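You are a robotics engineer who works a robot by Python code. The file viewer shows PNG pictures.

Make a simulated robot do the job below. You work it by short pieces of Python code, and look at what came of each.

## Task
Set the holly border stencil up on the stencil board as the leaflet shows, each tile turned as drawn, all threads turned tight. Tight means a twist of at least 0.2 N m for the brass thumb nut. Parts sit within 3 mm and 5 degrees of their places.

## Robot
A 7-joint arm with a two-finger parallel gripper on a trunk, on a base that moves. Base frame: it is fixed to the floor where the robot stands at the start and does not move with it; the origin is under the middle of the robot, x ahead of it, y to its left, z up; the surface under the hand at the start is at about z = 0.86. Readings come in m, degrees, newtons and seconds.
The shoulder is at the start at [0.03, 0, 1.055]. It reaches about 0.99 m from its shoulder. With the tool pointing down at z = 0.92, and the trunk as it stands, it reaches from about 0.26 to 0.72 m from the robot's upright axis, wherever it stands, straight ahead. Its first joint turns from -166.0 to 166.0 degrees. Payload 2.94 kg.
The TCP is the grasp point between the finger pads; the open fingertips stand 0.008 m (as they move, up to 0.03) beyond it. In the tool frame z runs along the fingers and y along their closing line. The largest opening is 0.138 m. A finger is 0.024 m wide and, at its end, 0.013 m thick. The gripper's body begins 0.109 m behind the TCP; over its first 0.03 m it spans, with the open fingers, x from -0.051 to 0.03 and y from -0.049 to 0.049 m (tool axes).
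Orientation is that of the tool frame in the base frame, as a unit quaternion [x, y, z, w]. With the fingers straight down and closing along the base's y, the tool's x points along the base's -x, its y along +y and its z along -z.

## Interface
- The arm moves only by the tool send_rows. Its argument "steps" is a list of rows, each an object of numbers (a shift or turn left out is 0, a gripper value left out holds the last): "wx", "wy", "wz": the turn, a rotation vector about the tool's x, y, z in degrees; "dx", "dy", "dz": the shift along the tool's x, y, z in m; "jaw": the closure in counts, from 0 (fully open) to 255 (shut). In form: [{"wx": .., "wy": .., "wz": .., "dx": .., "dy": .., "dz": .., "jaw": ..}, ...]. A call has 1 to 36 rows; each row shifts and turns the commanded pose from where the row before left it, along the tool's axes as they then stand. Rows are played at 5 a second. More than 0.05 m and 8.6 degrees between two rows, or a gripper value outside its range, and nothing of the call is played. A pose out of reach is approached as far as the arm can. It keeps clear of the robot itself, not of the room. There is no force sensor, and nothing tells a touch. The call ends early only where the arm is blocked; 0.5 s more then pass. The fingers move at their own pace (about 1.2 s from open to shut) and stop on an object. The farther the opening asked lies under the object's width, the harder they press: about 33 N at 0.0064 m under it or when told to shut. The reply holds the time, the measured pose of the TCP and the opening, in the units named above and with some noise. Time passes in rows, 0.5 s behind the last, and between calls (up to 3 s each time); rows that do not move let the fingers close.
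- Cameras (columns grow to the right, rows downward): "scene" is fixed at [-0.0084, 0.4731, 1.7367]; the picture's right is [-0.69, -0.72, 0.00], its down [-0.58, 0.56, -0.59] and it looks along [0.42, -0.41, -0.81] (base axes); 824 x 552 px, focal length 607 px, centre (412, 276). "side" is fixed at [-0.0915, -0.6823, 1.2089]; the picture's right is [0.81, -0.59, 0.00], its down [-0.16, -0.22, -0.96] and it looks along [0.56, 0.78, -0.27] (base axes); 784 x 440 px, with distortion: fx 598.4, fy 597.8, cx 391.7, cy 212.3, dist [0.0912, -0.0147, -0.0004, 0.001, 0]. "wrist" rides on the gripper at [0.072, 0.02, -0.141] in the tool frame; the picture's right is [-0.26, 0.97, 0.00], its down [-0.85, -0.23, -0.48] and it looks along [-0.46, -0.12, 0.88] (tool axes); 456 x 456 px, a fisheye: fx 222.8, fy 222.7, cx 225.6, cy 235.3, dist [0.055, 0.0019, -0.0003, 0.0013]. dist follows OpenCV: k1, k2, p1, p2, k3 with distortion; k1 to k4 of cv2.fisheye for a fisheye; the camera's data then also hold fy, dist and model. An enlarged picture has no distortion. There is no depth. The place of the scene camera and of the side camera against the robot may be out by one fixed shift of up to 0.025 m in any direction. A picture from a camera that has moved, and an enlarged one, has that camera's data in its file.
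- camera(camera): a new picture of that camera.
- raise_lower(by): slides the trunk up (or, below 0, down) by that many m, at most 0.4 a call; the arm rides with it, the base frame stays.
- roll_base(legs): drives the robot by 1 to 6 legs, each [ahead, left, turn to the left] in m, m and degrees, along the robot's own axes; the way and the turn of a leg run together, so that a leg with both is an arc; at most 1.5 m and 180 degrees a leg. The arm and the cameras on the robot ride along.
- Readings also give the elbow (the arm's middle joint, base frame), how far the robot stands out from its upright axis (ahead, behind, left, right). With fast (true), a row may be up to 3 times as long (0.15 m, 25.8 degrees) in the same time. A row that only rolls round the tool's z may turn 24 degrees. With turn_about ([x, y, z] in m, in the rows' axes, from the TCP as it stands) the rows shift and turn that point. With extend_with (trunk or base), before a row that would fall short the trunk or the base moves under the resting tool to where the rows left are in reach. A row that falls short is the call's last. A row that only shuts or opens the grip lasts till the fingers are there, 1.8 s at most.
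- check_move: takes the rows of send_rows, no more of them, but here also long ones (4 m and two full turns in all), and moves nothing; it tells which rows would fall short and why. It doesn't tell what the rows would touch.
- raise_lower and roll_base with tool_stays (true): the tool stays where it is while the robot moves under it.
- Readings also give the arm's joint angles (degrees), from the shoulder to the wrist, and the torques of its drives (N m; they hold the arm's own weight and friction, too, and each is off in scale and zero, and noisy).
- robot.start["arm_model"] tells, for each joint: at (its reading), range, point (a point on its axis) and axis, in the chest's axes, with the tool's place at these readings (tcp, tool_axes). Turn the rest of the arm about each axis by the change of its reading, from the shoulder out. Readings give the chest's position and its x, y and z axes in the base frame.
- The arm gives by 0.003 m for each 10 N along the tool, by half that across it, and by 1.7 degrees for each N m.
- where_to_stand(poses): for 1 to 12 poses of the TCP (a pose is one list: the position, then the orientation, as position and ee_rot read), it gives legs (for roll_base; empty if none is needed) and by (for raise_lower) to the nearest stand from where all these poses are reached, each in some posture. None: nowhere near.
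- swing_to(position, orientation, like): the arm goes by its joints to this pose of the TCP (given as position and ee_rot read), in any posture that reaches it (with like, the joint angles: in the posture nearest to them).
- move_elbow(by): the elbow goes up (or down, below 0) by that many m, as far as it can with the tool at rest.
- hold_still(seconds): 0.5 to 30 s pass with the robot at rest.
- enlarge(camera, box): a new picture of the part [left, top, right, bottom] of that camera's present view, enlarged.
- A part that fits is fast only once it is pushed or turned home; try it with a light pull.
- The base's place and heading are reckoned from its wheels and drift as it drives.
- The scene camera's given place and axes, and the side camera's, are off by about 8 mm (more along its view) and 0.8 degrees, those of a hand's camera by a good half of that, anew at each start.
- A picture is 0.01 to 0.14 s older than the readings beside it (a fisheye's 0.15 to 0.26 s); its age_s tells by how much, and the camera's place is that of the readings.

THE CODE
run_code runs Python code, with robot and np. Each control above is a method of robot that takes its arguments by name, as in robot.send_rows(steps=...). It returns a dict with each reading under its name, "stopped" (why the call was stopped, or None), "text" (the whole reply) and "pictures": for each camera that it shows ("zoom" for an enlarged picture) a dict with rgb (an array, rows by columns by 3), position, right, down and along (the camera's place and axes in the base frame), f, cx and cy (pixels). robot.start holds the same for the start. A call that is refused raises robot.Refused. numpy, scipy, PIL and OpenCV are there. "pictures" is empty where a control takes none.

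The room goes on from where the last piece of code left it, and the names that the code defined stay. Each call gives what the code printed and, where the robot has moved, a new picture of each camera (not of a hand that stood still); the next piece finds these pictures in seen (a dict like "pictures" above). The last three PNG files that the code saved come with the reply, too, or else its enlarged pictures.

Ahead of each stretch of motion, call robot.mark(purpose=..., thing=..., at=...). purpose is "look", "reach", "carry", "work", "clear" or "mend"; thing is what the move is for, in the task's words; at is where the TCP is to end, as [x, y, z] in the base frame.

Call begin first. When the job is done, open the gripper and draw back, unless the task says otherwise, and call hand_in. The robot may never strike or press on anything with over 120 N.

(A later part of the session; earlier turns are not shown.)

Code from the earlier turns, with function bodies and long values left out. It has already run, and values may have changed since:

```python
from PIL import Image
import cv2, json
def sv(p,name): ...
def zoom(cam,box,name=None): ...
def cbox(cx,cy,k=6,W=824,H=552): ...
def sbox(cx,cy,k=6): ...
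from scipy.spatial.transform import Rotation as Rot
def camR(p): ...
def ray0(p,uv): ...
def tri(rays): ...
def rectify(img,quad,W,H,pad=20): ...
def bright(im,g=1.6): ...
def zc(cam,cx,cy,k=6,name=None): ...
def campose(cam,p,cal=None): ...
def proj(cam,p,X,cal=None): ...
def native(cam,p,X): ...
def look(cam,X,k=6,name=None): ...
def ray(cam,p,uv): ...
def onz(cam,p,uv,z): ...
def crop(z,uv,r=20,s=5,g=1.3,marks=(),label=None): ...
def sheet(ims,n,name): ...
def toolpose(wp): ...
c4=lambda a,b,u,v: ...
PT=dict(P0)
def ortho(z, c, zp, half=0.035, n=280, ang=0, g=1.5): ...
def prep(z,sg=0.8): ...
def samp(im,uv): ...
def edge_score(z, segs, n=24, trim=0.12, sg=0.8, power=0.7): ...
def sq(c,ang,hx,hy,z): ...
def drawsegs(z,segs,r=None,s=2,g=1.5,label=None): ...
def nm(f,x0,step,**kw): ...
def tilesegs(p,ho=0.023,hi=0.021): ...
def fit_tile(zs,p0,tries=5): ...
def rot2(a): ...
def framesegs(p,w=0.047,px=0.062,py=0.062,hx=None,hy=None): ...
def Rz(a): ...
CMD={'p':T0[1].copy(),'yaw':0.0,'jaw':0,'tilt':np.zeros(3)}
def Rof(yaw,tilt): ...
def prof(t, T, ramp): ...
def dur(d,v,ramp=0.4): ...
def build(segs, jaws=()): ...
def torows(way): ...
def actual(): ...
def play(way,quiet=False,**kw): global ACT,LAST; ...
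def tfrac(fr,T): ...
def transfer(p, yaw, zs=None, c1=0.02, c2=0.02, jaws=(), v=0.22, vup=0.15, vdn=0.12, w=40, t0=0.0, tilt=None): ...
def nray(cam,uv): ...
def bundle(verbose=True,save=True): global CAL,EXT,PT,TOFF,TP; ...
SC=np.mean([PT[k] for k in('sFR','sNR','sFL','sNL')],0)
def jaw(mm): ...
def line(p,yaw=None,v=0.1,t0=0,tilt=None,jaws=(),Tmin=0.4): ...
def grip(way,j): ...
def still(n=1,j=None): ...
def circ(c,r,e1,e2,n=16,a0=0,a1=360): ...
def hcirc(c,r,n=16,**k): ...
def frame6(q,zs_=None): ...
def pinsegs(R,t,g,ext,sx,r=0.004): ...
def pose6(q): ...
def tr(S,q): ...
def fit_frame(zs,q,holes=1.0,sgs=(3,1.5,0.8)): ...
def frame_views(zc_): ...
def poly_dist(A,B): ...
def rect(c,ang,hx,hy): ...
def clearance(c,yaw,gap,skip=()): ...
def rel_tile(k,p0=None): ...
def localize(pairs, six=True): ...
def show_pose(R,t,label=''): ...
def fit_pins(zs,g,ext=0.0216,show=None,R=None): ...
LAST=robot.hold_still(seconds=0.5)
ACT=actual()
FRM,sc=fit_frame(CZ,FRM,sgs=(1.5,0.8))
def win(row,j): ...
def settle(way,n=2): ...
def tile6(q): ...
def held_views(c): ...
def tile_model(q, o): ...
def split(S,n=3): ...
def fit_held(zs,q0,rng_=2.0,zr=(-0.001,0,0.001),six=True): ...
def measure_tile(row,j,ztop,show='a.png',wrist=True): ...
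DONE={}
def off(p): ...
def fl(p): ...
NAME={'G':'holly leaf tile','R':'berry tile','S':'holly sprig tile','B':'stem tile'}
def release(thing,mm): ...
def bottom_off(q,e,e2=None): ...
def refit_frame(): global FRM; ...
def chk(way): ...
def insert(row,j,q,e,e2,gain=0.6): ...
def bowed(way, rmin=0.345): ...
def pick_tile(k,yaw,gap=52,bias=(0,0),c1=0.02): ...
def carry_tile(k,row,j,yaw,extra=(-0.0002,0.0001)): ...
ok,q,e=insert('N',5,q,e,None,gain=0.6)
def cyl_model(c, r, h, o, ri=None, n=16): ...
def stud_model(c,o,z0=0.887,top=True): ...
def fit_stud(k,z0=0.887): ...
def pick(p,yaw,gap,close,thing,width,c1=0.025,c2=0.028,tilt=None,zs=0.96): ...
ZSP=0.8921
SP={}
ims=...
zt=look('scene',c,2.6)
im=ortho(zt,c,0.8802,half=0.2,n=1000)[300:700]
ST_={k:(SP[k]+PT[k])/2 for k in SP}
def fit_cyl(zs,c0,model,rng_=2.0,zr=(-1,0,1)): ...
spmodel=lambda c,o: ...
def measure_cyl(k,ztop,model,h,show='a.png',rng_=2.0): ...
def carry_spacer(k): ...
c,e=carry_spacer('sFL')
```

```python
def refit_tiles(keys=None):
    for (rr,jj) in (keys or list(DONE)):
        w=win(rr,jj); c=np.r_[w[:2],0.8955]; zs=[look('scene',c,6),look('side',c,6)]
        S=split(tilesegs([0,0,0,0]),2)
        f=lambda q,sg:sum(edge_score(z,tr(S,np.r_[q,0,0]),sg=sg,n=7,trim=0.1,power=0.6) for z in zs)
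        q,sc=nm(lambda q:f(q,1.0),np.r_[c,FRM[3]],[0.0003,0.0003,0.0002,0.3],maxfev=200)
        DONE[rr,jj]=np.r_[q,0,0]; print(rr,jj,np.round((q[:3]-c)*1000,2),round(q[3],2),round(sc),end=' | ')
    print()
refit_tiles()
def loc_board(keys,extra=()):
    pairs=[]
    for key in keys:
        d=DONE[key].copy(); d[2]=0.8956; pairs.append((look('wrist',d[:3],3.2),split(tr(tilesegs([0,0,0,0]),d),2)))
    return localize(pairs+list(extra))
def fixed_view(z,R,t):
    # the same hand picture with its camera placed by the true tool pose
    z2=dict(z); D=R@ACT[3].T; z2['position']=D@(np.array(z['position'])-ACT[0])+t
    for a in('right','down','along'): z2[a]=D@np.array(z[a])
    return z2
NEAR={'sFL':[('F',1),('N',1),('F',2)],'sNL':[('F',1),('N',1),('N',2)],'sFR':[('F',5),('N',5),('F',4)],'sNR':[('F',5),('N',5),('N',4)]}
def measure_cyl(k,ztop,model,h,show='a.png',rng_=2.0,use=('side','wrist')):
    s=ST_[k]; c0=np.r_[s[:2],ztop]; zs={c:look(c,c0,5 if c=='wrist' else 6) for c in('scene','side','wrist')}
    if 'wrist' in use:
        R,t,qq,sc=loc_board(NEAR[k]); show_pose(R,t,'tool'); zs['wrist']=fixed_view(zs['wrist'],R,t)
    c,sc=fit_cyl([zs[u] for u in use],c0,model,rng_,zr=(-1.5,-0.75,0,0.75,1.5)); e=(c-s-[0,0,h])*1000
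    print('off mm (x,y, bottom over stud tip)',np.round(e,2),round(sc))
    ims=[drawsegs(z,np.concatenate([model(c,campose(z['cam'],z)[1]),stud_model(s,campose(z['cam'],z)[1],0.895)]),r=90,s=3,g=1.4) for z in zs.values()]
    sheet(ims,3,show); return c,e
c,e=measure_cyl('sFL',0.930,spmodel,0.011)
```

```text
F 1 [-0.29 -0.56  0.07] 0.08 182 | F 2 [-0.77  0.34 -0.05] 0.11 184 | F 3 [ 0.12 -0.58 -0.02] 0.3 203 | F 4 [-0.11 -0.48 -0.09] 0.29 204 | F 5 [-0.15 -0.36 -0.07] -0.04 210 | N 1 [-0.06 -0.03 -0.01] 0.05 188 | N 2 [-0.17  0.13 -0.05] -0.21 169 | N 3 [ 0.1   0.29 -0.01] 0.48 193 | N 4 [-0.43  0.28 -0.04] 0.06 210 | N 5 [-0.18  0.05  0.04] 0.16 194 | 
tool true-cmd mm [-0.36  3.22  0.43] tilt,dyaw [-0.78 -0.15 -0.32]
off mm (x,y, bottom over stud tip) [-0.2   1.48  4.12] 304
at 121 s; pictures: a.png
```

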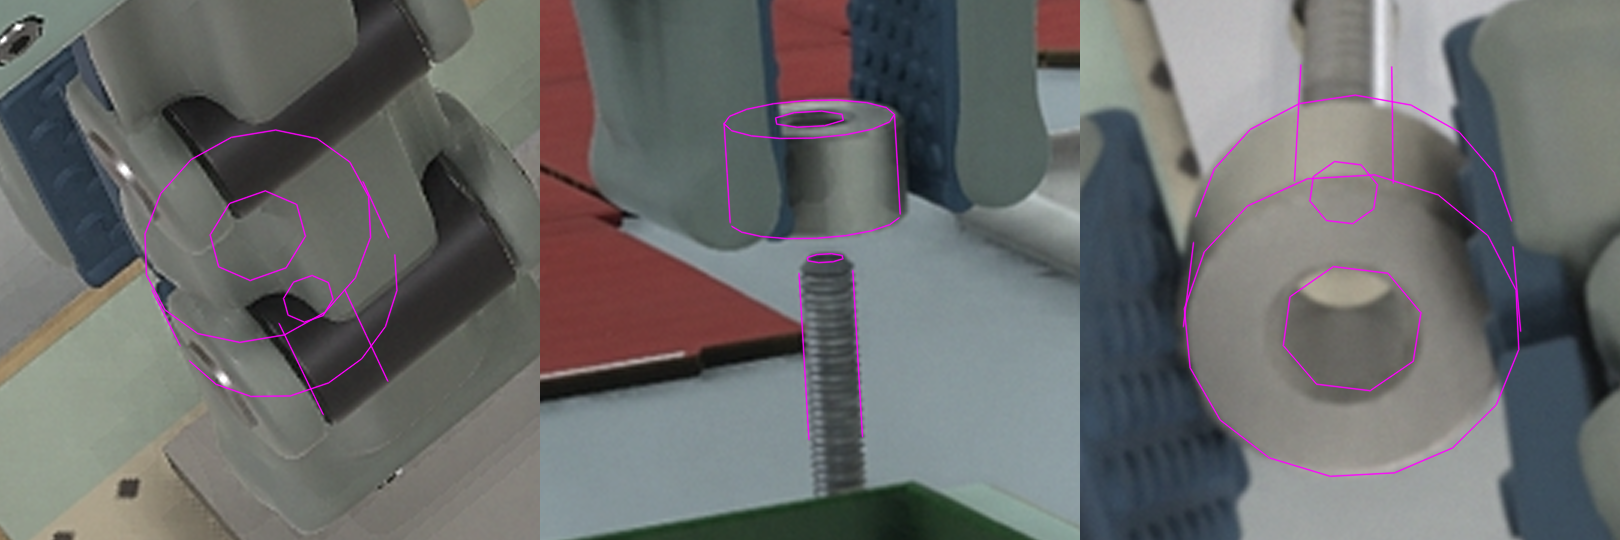

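```python
def localize(pairs,six=True):
    c=ACT[0]+[0,0,-0.03]
    def mv(S,q): return (S-c)@Rot.from_rotvec(np.radians(q[3:6])).as_matrix().T+c+q[:3]
    f0=lambda q,sg:sum(edge_score(z,mv(S,q),sg=sg,n=8) for z,S in pairs)
    g=[np.array([a,b,h,0,0,0.]) for a in np.arange(-2.4,2.5,0.6)*1e-3 for b in np.arange(-2.4,2.5,0.6)*1e-3 for h in(-0.001,0,0.001)]
    sc=np.array([f0(q,1.5) for q in g]); best=None
    f=lambda q,sg:f0(q,sg)-0.01*sc.max()*np.sum((q[3:]/0.2)**2)
    for i in np.argsort(-sc)[:2]:
        q,s_=nm(lambda q:f(q,1.0),g[i],[0.0003]*3+[0.1]*3,maxfev=300)
        if best is None or s_>best[1]: best=(q,s_)
    q,s_=best; D=Rot.from_rotvec(np.radians(q[3:6])).as_matrix()
    return D.T@ACT[3],D.T@(ACT[0]-c-q[:3])+c,q,s_
spmodel=lambda c,o:np.concatenate([cyl_model(c,0.009,0.011,o,0.0042),hcirc(np.array(c)-[0,0,0.0008],0.0034,8)])
c,e=measure_cyl('sFL',0.930,spmodel,0.011)
```

```text
tool true-cmd mm [-0.45  2.42  1.45] tilt,dyaw [-0.04 -0.28 -0.33]
off mm (x,y, bottom over stud tip) [0.65 1.68 4.18] 344
at 121 s; pictures: a.png
```

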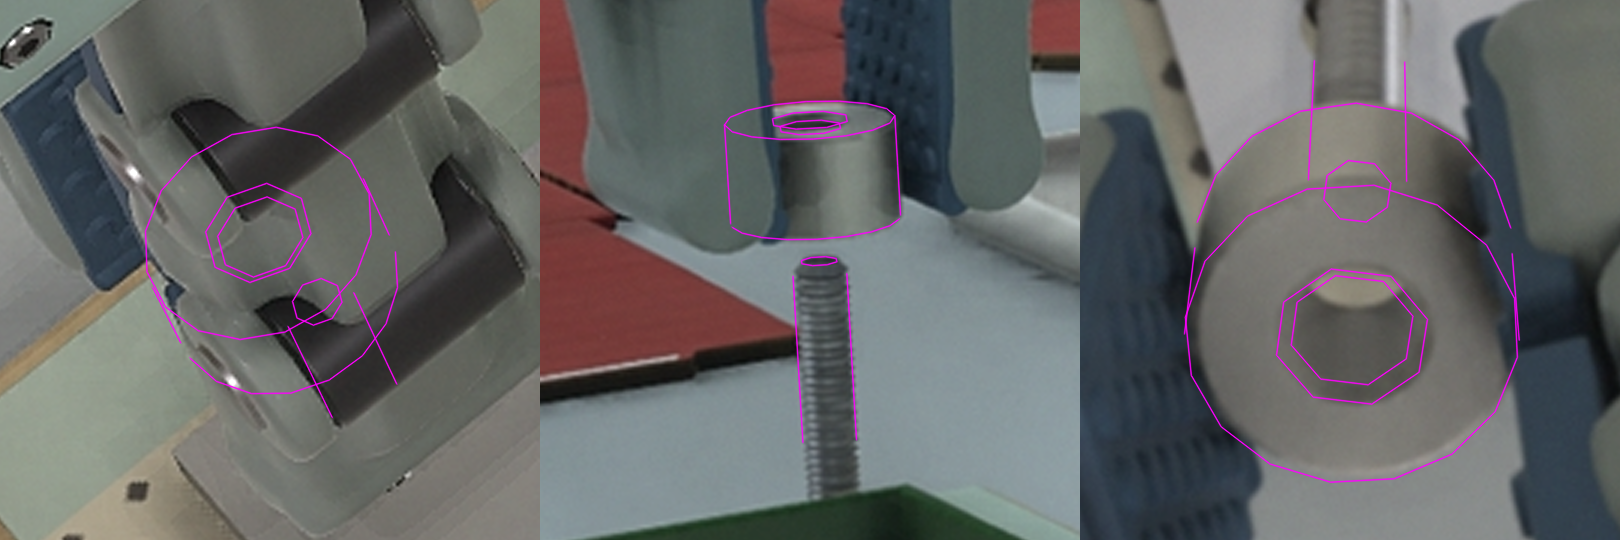

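```python
r=play(settle(build([([-0.0005,-0.0014,0],0,0,0.4),([0,0,-0.0082],0,0.1,1.0)]),1))
c,e=measure_cyl('sFL',0.9221,spmodel,0.011)
```

```text
t 122.9 cmd [0.3956 0.3862 0.9405] 90.0 act-cmd mm [-0.08  1.71  0.2 ] dyaw -0.28 tilt [ 0.01 -0.26] gap 0.0177 
   q [-9.7, 42.0, 56.9, 89.1, -37.0, 69.1, -16.4] tq [0.53, -14.95, 5.72, -6.57, 0.05, 0.07, -0.11] chest 1.0548
tool true-cmd mm [-0.41  2.13  0.66] tilt,dyaw [-0.04 -0.29 -0.3 ]
off mm (x,y, bottom over stud tip) [-0.19 -0.14 -4.99] 371
at 123 s; pictures: scene, wrist, side, a.png
```

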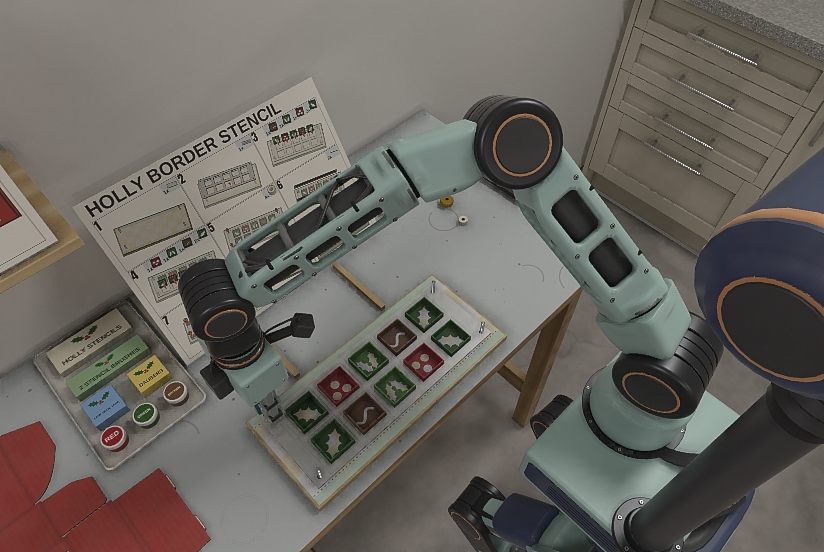

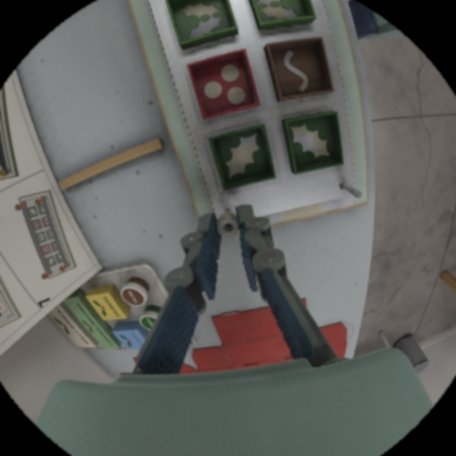

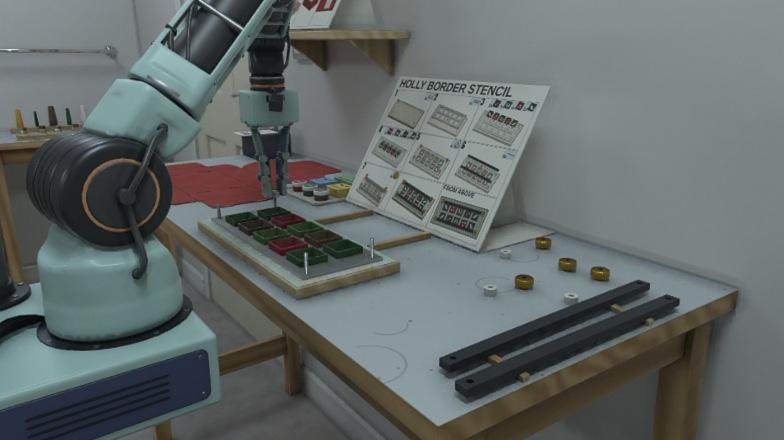

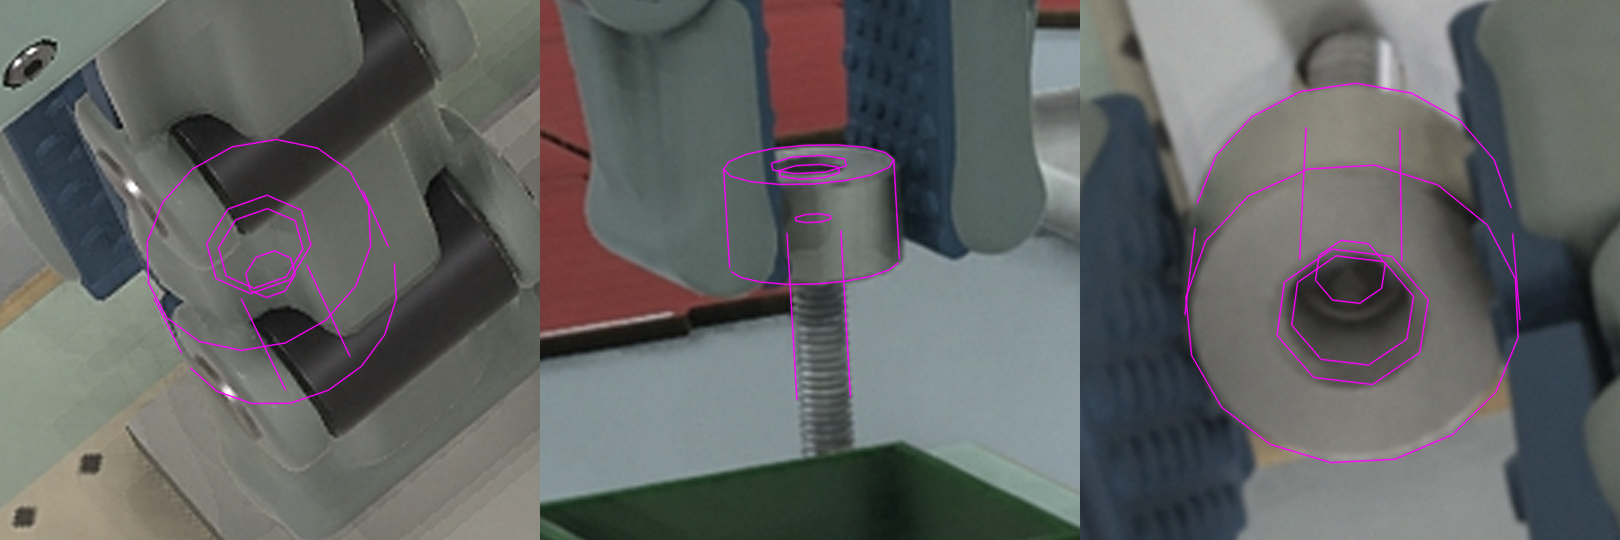

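```python
r=play(line(CMD['p']+[0,0,-0.0253],v=0.05))
z=look('wrist',np.r_[ST_['sFL'][:2],0.895],4,'b.png')
release('spacer',27)
pick(np.r_[PT['sp2'][:2],ZSP],90,27,13,'spacer',0.018,c1=0.036,zs=0.964)
def carry_spacer(k,extra=(0,-0.0005),**kw):
    s=ST_[k]; p=np.r_[s[:2]+extra,0.9485]
    robot.mark(purpose='carry',thing='spacer',at=fl([s[0],s[1],0.9163]))
    way=bowed(transfer(p-off(p),90,zs=0.964,c1=0.025,c2=0.008,vdn=0.05,v=0.21)); chk(way)
    play(settle(way)); return measure_cyl(k,0.929,spmodel,0.011,**kw)
c,e=carry_spacer('sNL')
```

```text
t 124.0 cmd [0.3956 0.3862 0.9152] 90.0 act-cmd mm [-0.93  2.13 -0.88] dyaw -0.2 tilt [ 0.05 -0.15] gap 0.0177 
   q [-10.4, 43.6, 55.3, 90.7, -38.4, 66.2, -15.5] tq [0.55, -16.17, 5.91, -6.12, -0.01, -0.08, -0.04] chest 1.0548
t 129.1 cmd [ 0.6046 -0.0284  0.8917] 90.0 act-cmd mm [-2.41  2.63 -0.72] dyaw -0.25 tilt [ 0.08 -0.2 ] gap 0.0177 
   q [34.5, 50.9, 53.6, 81.5, -42.0, 68.5, -65.7] tq [0.34, -17.58, 6.31, -6.04, 0.05, -0.04, -0.08] chest 1.0543
t 133.4 cmd [0.2843 0.3874 0.9481] 90.0 act-cmd mm [ 0.41  2.48 -1.43] dyaw -0.3 tilt [ 0.06 -0.26] gap 0.0177 
   q [-10.4, 32.7, 61.9, 103.9, -32.4, 63.2, -5.9] tq [0.46, -11.98, 4.96, -6.83, 0.08, 0.04, -0.1] chest 1.0551
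tool true-cmd mm [ 0.2   2.3  -0.29] tilt,dyaw [ 0.   -0.22 -0.2 ]
off mm (x,y, bottom over stud tip) [1.45 0.62 1.28] 376
at 133 s; pictures: scene, wrist, side, b.png, a.png
```

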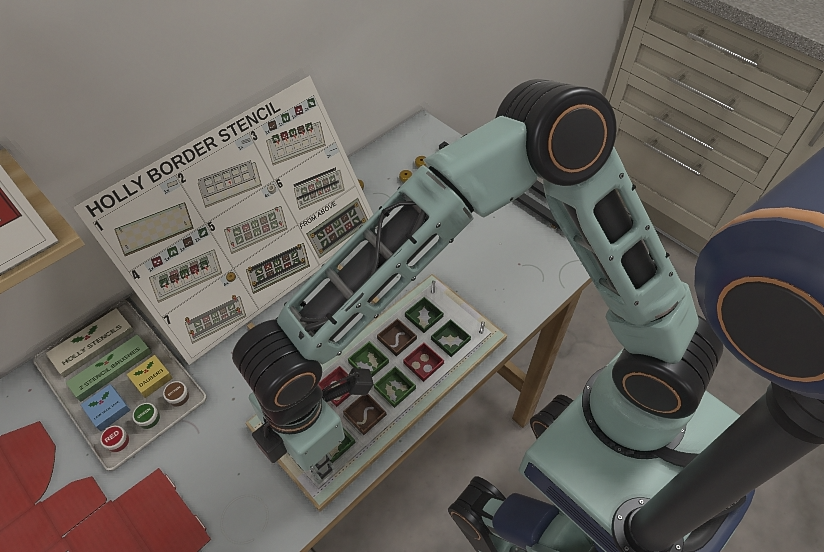

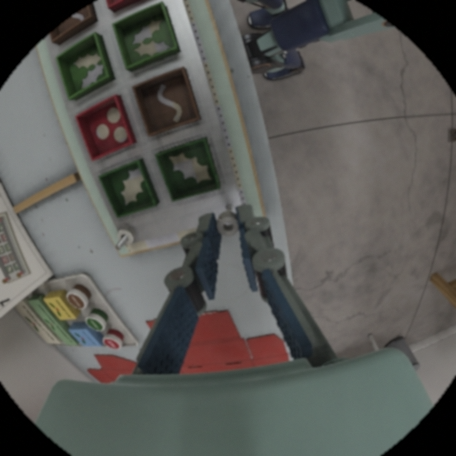

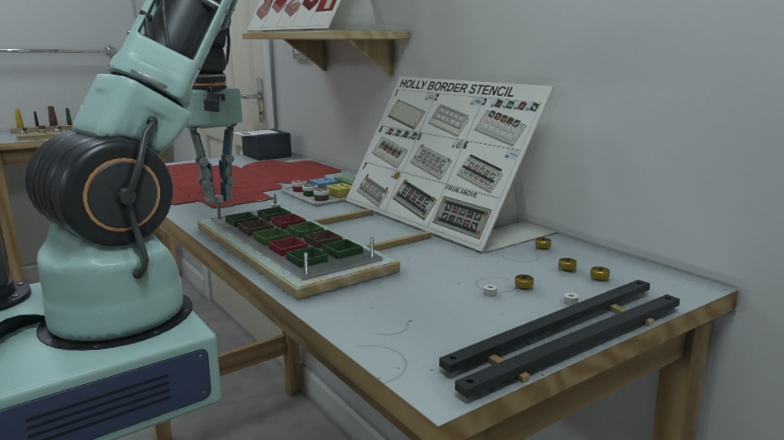

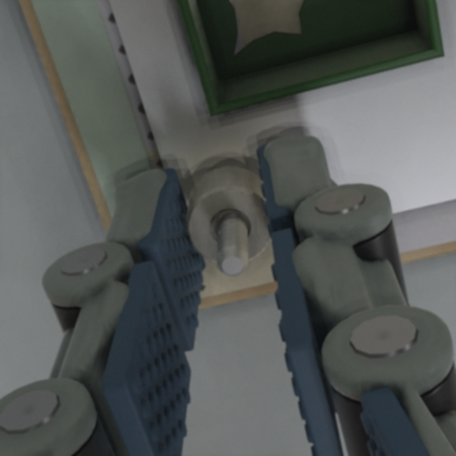

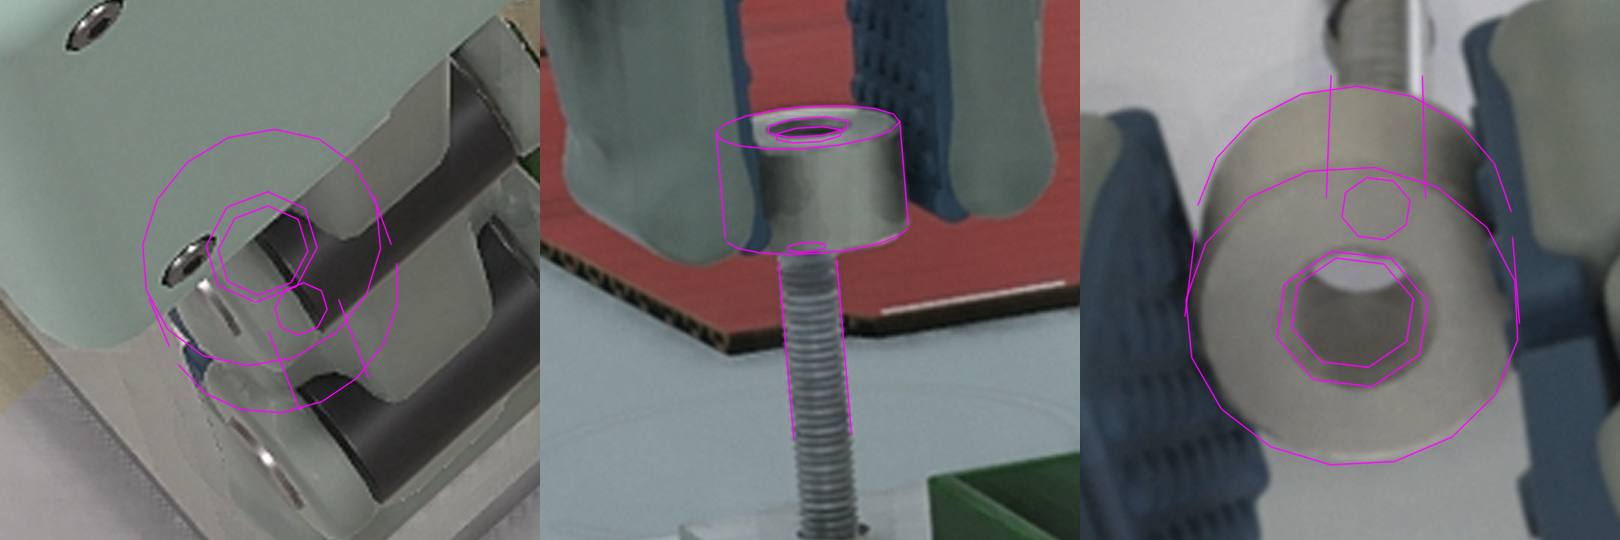

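```python
a=zc('side',500,225,5); a['cam']='side'
b=zc('scene',300,100,6); b['cam']='scene'
c_=zc('side',530,100,6); c_['cam']='side'
d_=zc('scene',190,340,6); d_['cam']='scene'
old=[np.array([0.5816,0.0089,0.8647]),np.array([0.7297,0.0103,1.1242])]
ims=[]
for z in(a,b,c_,d_):
    im=bright(np.asarray(z['rgb']).copy()); 
    for X in old:
        u=proj(z['cam'],z,X); cv2.circle(im,(int(u[0]),int(u[1])),3,(255,0,255),-1)
    ims.append(im)
sheet(ims,2,'a.png')
# replay the path to the second spacer against the leaflet's plane
sav=dict(CMD); CMD.update(p=np.array([0.3956,0.3862,0.9152]))
p=np.r_[PT['sp2'][:2],ZSP]; w=transfer(p-off(p),90,zs=0.964,c1=0.036,c2=0.028,vdn=0.1,v=0.21); CMD.update(sav)
for P,_,_,_ in w[-8:]: print(P,'finger back to leaflet plane mm',round((0.5816+0.571*(P[2]-0.03-0.8647)-(P[0]+0.0265))*1000,1),'finger edge y',round(P[1]+0.013,3))
```

```text
[0.5418 0.0961 0.964 ] finger back to leaflet plane mm 52.8 finger edge y 0.109
[0.5607 0.0586 0.964 ] finger back to leaflet plane mm 33.9 finger edge y 0.072
[0.5796 0.0211 0.9613] finger back to leaflet plane mm 13.5 finger edge y 0.034
[ 0.5974 -0.0141  0.9461] finger back to leaflet plane mm -13.0 finger edge y -0.001
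[ 0.6045 -0.0282  0.9261] finger back to leaflet plane mm -31.5 finger edge y -0.015
[ 0.6046 -0.0284  0.9062] finger back to leaflet plane mm -43.0 finger edge y -0.015
[ 0.6046 -0.0284  0.8931] finger back to leaflet plane mm -50.4 finger edge y -0.015
[ 0.6046 -0.0284  0.8917] finger back to leaflet plane mm -51.2 finger edge y -0.015
at 133 s; pictures: a.png
```

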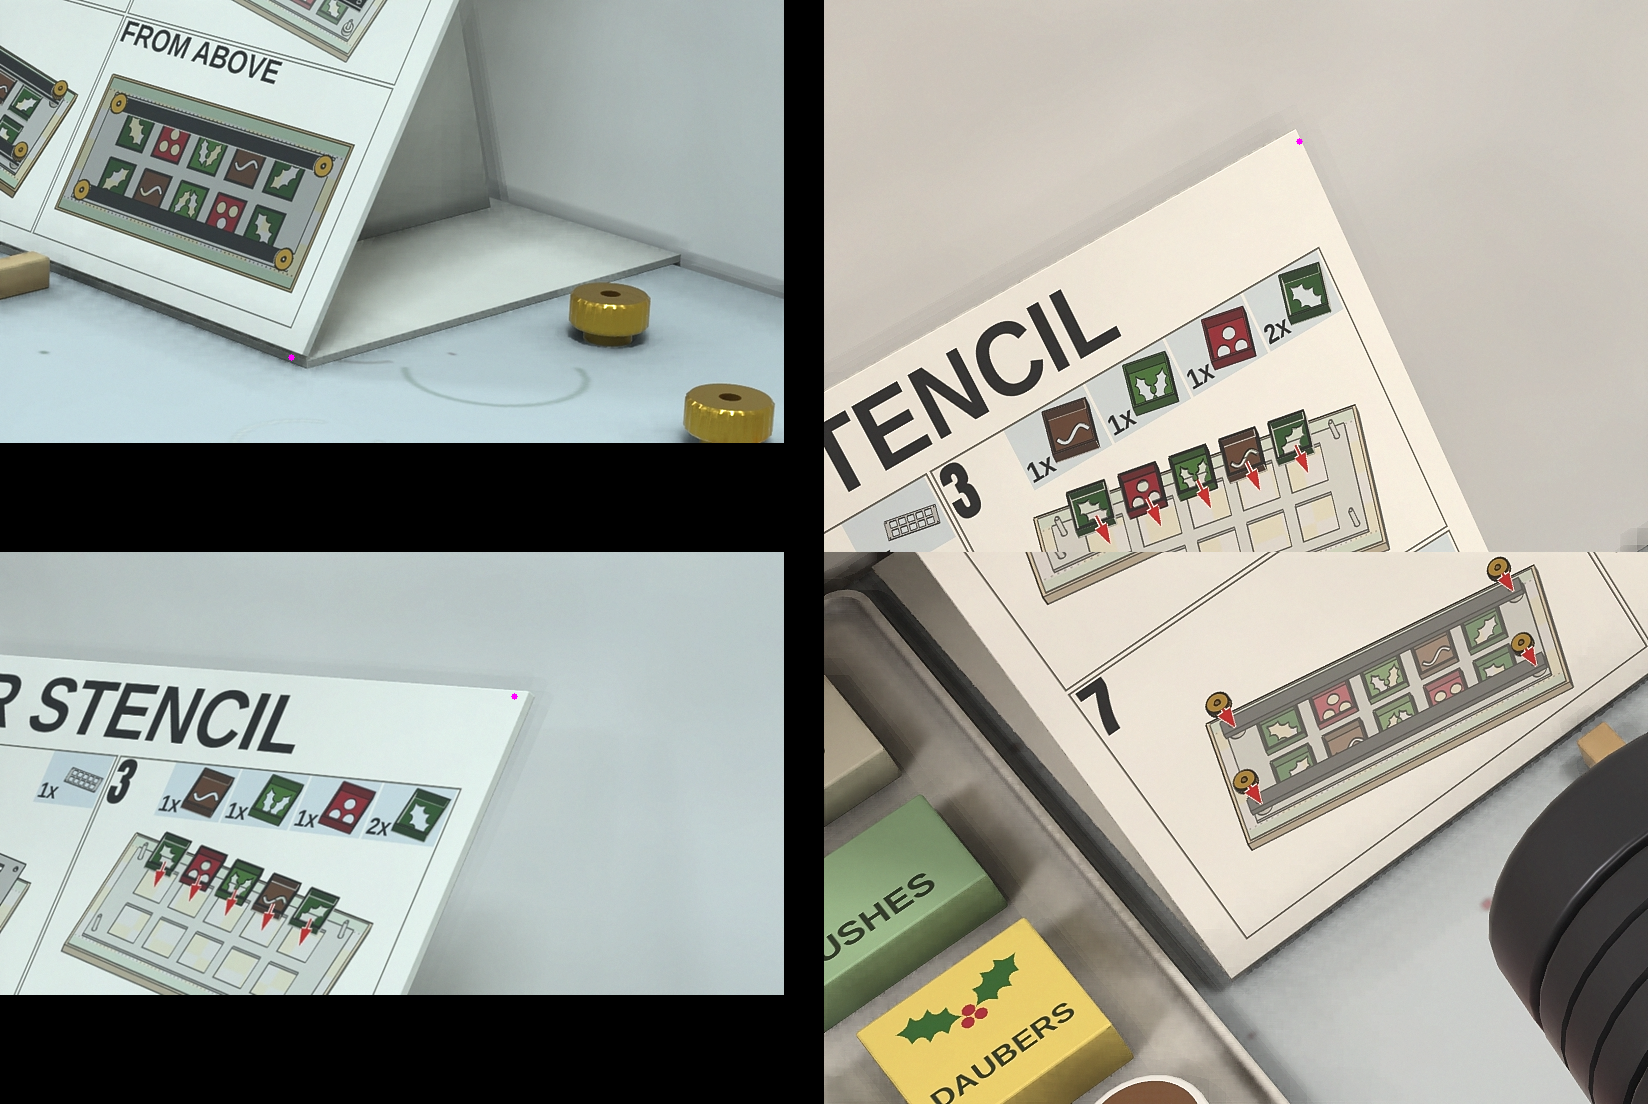

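```python
def hand_pts(gap):
    # points on the outside of the hand, tool frame
    P=[]; h=gap/2
    for sy in(-1,1):
        for x in(-0.013,0.013):
            P+=[(x,sy*(h+0.013),0.03),(x,sy*h,0.03),(x,sy*(h+0.023),-0.007),(x,sy*(h+0.023),-0.047),(x,sy*0.045,-0.105)]
        for x in(-0.032,0.032):
            for z in np.linspace(-0.109,-0.19,5): P+=[(x,sy*0.05,z),(x,0,z),(x,sy*0.025,z)]
        for z in np.linspace(-0.109,-0.17,4): P+=[(-0.056,sy*0.018,z)]
        for z in(-0.125,-0.16): P+=[(0.095,0.02+sy*0.018,z),(0.06,0.02+sy*0.018,z)]
    for a in np.radians(np.arange(0,360,20)):
        for z in np.linspace(-0.19,-0.32,6): P.append((0.05*np.cos(a),0.05*np.sin(a),z))
    return np.array(P)
LA=np.array([0.586,0.008,0.862]); LU=np.array([0.733,0.008,1.126])-LA; LV=np.array([0,0.425,0.])
def leaf_clear(way,gap=0.03):
    H=hand_pts(gap); best=1; prev=(CMD['p'],CMD['yaw'],CMD['tilt'])
    for P,Y,TL,J in way:
        for f in np.linspace(0,1,6):
            X=H@Rof(prev[1]+f*(Y-prev[1]),prev[2]+f*(TL-prev[2])).T+prev[0]+f*(P-prev[0]); X=X+off(P)
            u=np.clip((X-LA)@LU/(LU@LU),0,1); v=np.clip((X-LA)@LV/(LV@LV),0,1)
            best=min(best,np.linalg.norm(X-LA-u[:,None]*LU-v[:,None]*LV,axis=1).min())
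        prev=(P,Y,TL)
    return best
_chk=chk
def chk(way,lim=0.008):
    d=leaf_clear(way)
    if d<0.03: print('leaflet clearance mm',round(d*1000,1))
    assert d>lim,'leaflet'
    _chk(way)
def seat_spacer(k,e,gain=0.8):
    way=build([(np.r_[-gain*e[:2]*1e-3,0],0,0,0.4),([0,0,-(e[2]+4)*1e-3],0,0.25,0.8),([0,0,-0.0264],0,0.75,0.9)])
    play(way)
    c=np.r_[ST_[k][:2],0.897]; zs=[look('wrist',c,4),look('side',c,6)]
    sheet([bright(zs[0]['rgb']),crop(zs[1],proj('side',zs[1],c),114,2,1.6)],2,'b.png')
seat_spacer('sNL',e)
```

```text
t 135.3 cmd [0.2832 0.3869 0.9164] 90.0 act-cmd mm [-1.55  3.1  -1.64] dyaw -0.21 tilt [ 0.18 -0.15] gap 0.0177 
   q [-12.4, 34.8, 59.2, 106.1, -34.8, 59.3, -4.0] tq [-0.01, -12.02, 4.86, -6.28, -0.02, -0.08, -0.04] chest 1.0551
at 135 s; pictures: scene, wrist, side, b.png
```

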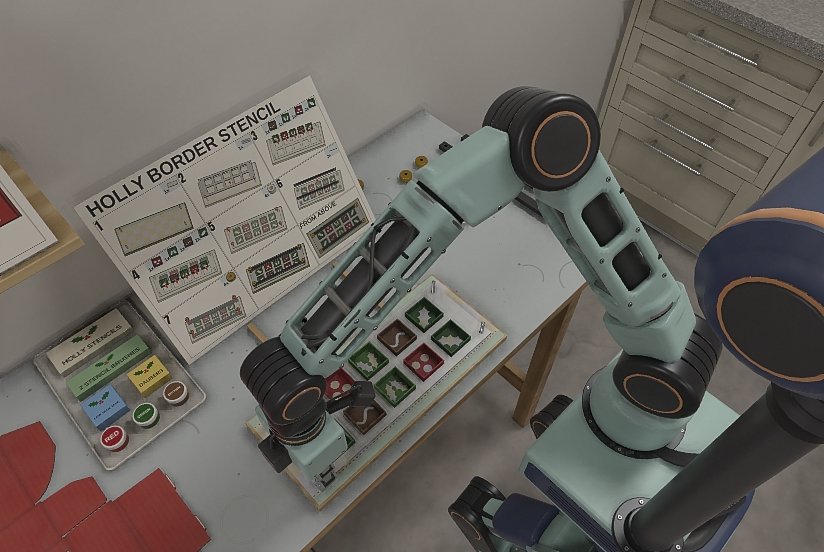

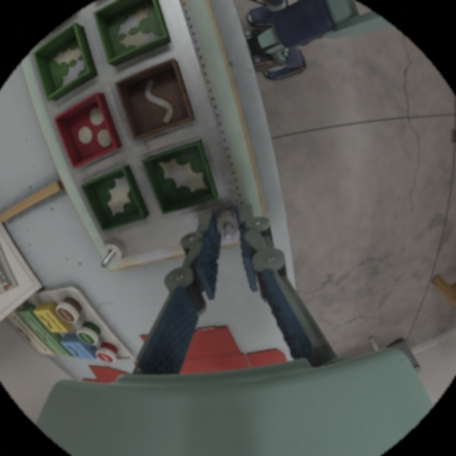

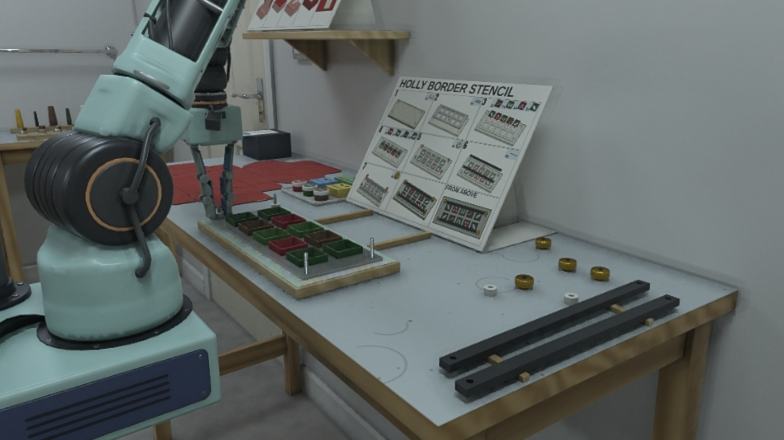

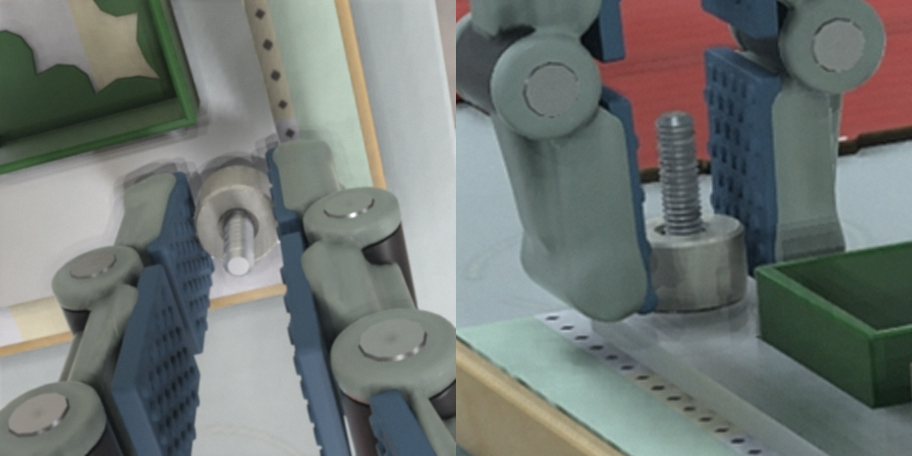

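```python
release('spacer',27)
pick(np.r_[PT['sp3'][:2],ZSP],90,27,13,'spacer',0.018,c1=0.036,zs=0.964)
c,e=carry_spacer('sNR',extra=(-0.0003,-0.0005),use=('scene','side','wrist'))
```

```text
t 141.0 cmd [ 0.4795 -0.1196  0.8917] 90.0 act-cmd mm [-0.39  2.4  -0.72] dyaw -0.1 tilt [ 0.14 -0.  ] gap 0.018 
   q [60.5, 39.6, 61.5, 107.3, -40.8, 58.6, -71.4] tq [0.41, -13.28, 5.98, -5.53, 0.12, -0.06, -0.02] chest 1.0549
t 143.9 cmd [0.2831 0.0478 0.9481] 90.0 act-cmd mm [-0.14  0.51 -0.86] dyaw -0.26 tilt [ 0.09 -0.08] gap 0.018 
   q [102.6, 22.7, 123.8, 140.5, -23.0, 54.7, -52.7] tq [0.47, -0.07, 2.71, -6.82, 0.06, 0.03, -0.06] chest 1.0548
tool true-cmd mm [ 0.63  1.93 -1.17] tilt,dyaw [ 0.14 -0.12 -0.27]
off mm (x,y, bottom over stud tip) [-0.21 -1.64  2.45] 633
at 144 s; pictures: scene, wrist, side, a.png
```

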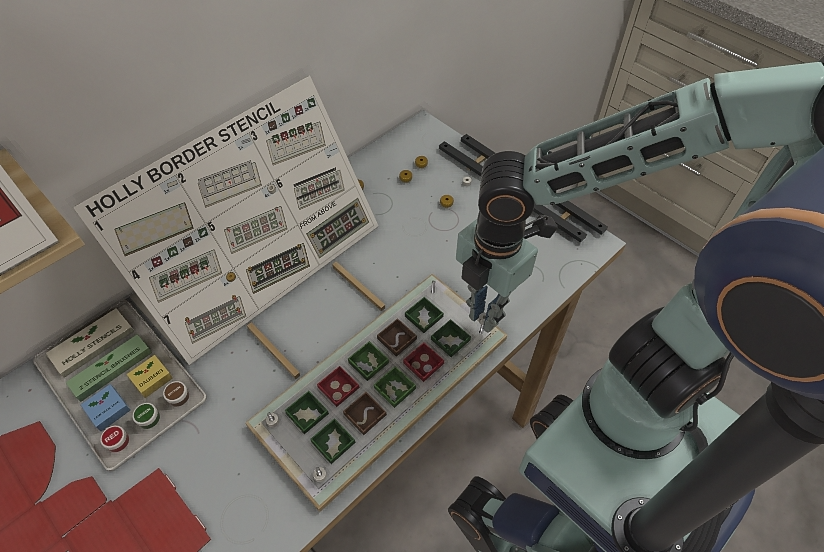

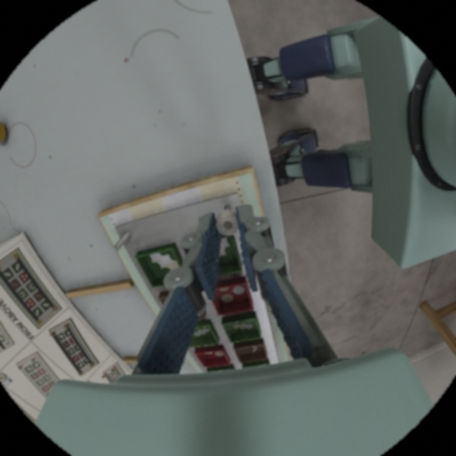

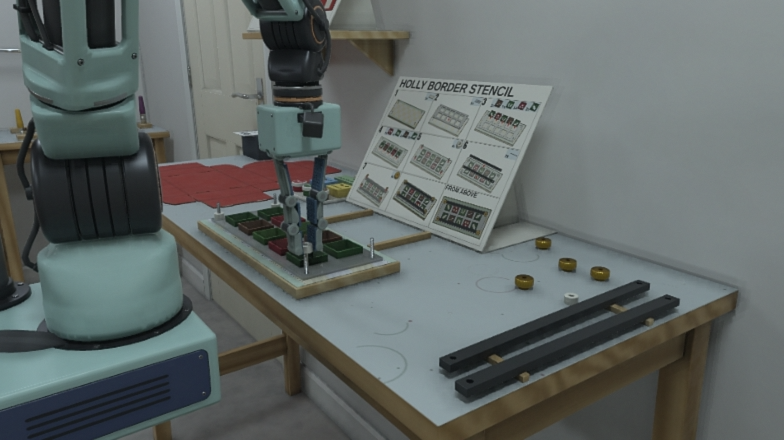

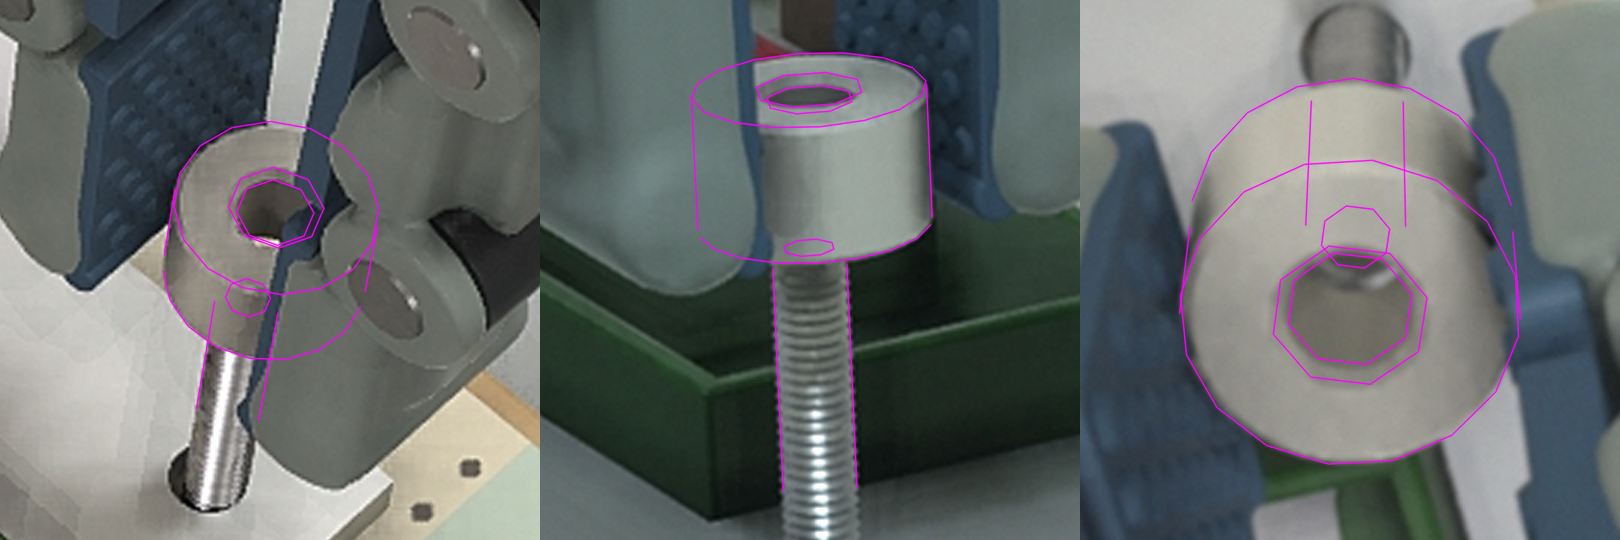

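```python
chk(line(CMD['p']+[0,0.001,-0.033],v=0.05))
seat_spacer('sNR',e)
```

```text
t 145.8 cmd [0.2832 0.0491 0.9152] 90.0 act-cmd mm [-0.54  1.13  0.63] dyaw -0.15 tilt [ 0.13 -0.05] gap 0.018 
   q [98.6, 16.9, 116.8, 143.3, -20.9, 46.4, -55.8] tq [0.87, 0.57, 2.17, -5.98, -0.02, -0.09, -0.04] chest 1.0546
at 146 s; pictures: scene, wrist, side, b.png
```

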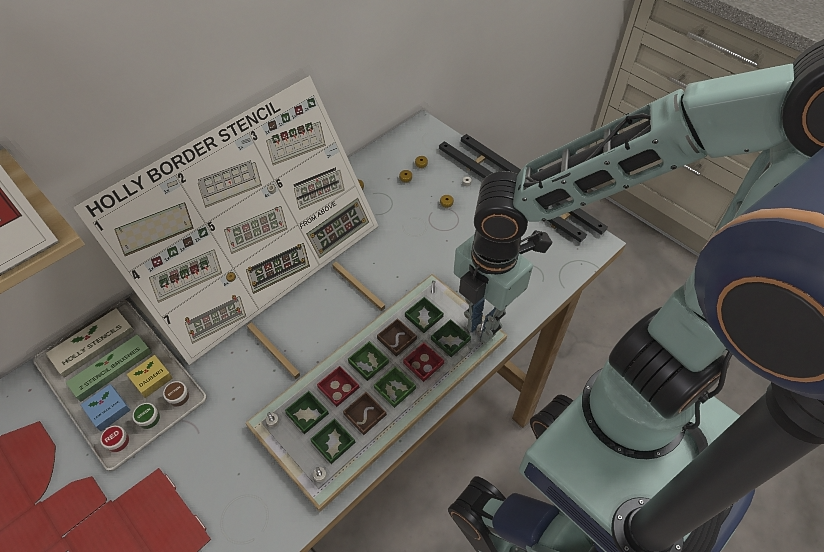

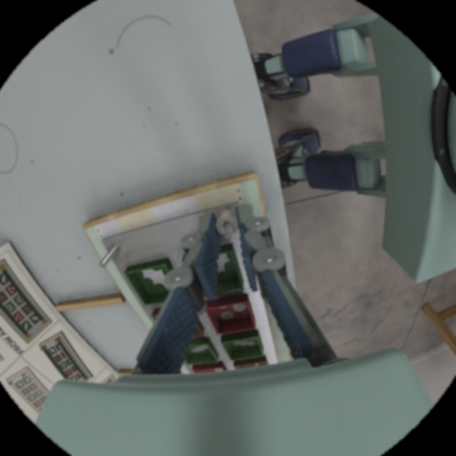

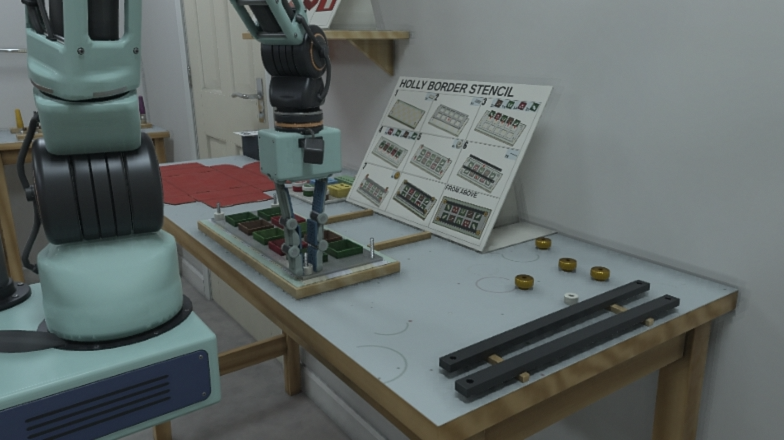

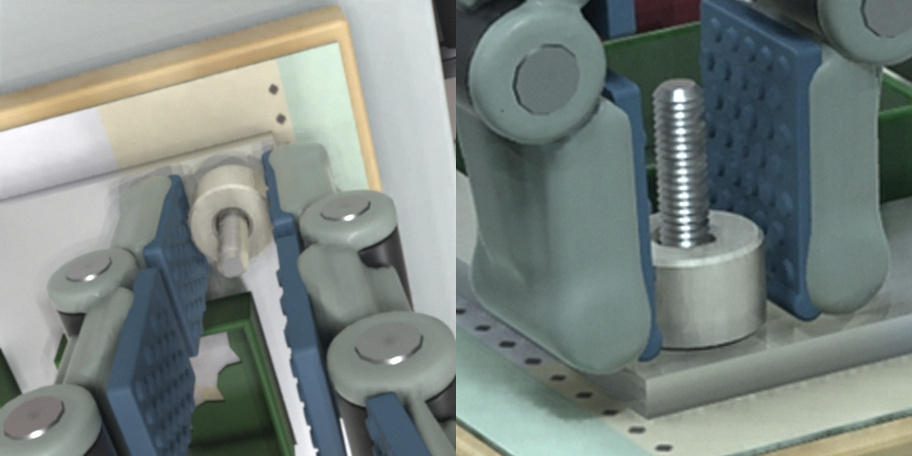

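```python
release('spacer',27)
pick(np.r_[PT['sp4'][:2],ZSP],90,27,13,'spacer',0.018,c1=0.036,zs=0.964)
c,e=carry_spacer('sFR',extra=(-0.0003,0),use=('scene','side','wrist'))
```

```text
t 150.8 cmd [ 0.5461 -0.2023  0.8917] 90.0 act-cmd mm [-0.05  1.27 -1.24] dyaw -0.17 tilt [ 0.04 -0.02] gap 0.0181 
   q [56.4, 49.7, 56.5, 86.6, -43.4, 67.5, -82.0] tq [0.4, -16.81, 6.56, -5.92, 0.06, -0.01, -0.07] chest 1.0543
t 153.9 cmd [0.3949 0.0481 0.9481] 90.0 act-cmd mm [ 0.14  3.01 -1.25] dyaw -0.15 tilt [0.12 0.01] gap 0.0181 
   q [60.1, 20.6, 78.1, 122.3, -24.4, 55.8, -58.3] tq [0.38, -6.17, 3.34, -6.84, 0.06, 0.07, -0.05] chest 1.055
tool true-cmd mm [ 0.91  3.13 -0.89] tilt,dyaw [ 0.15  0.05 -0.2 ]
off mm (x,y, bottom over stud tip) [0.35 0.71 2.79] 518
at 154 s; pictures: scene, wrist, side, a.png
```

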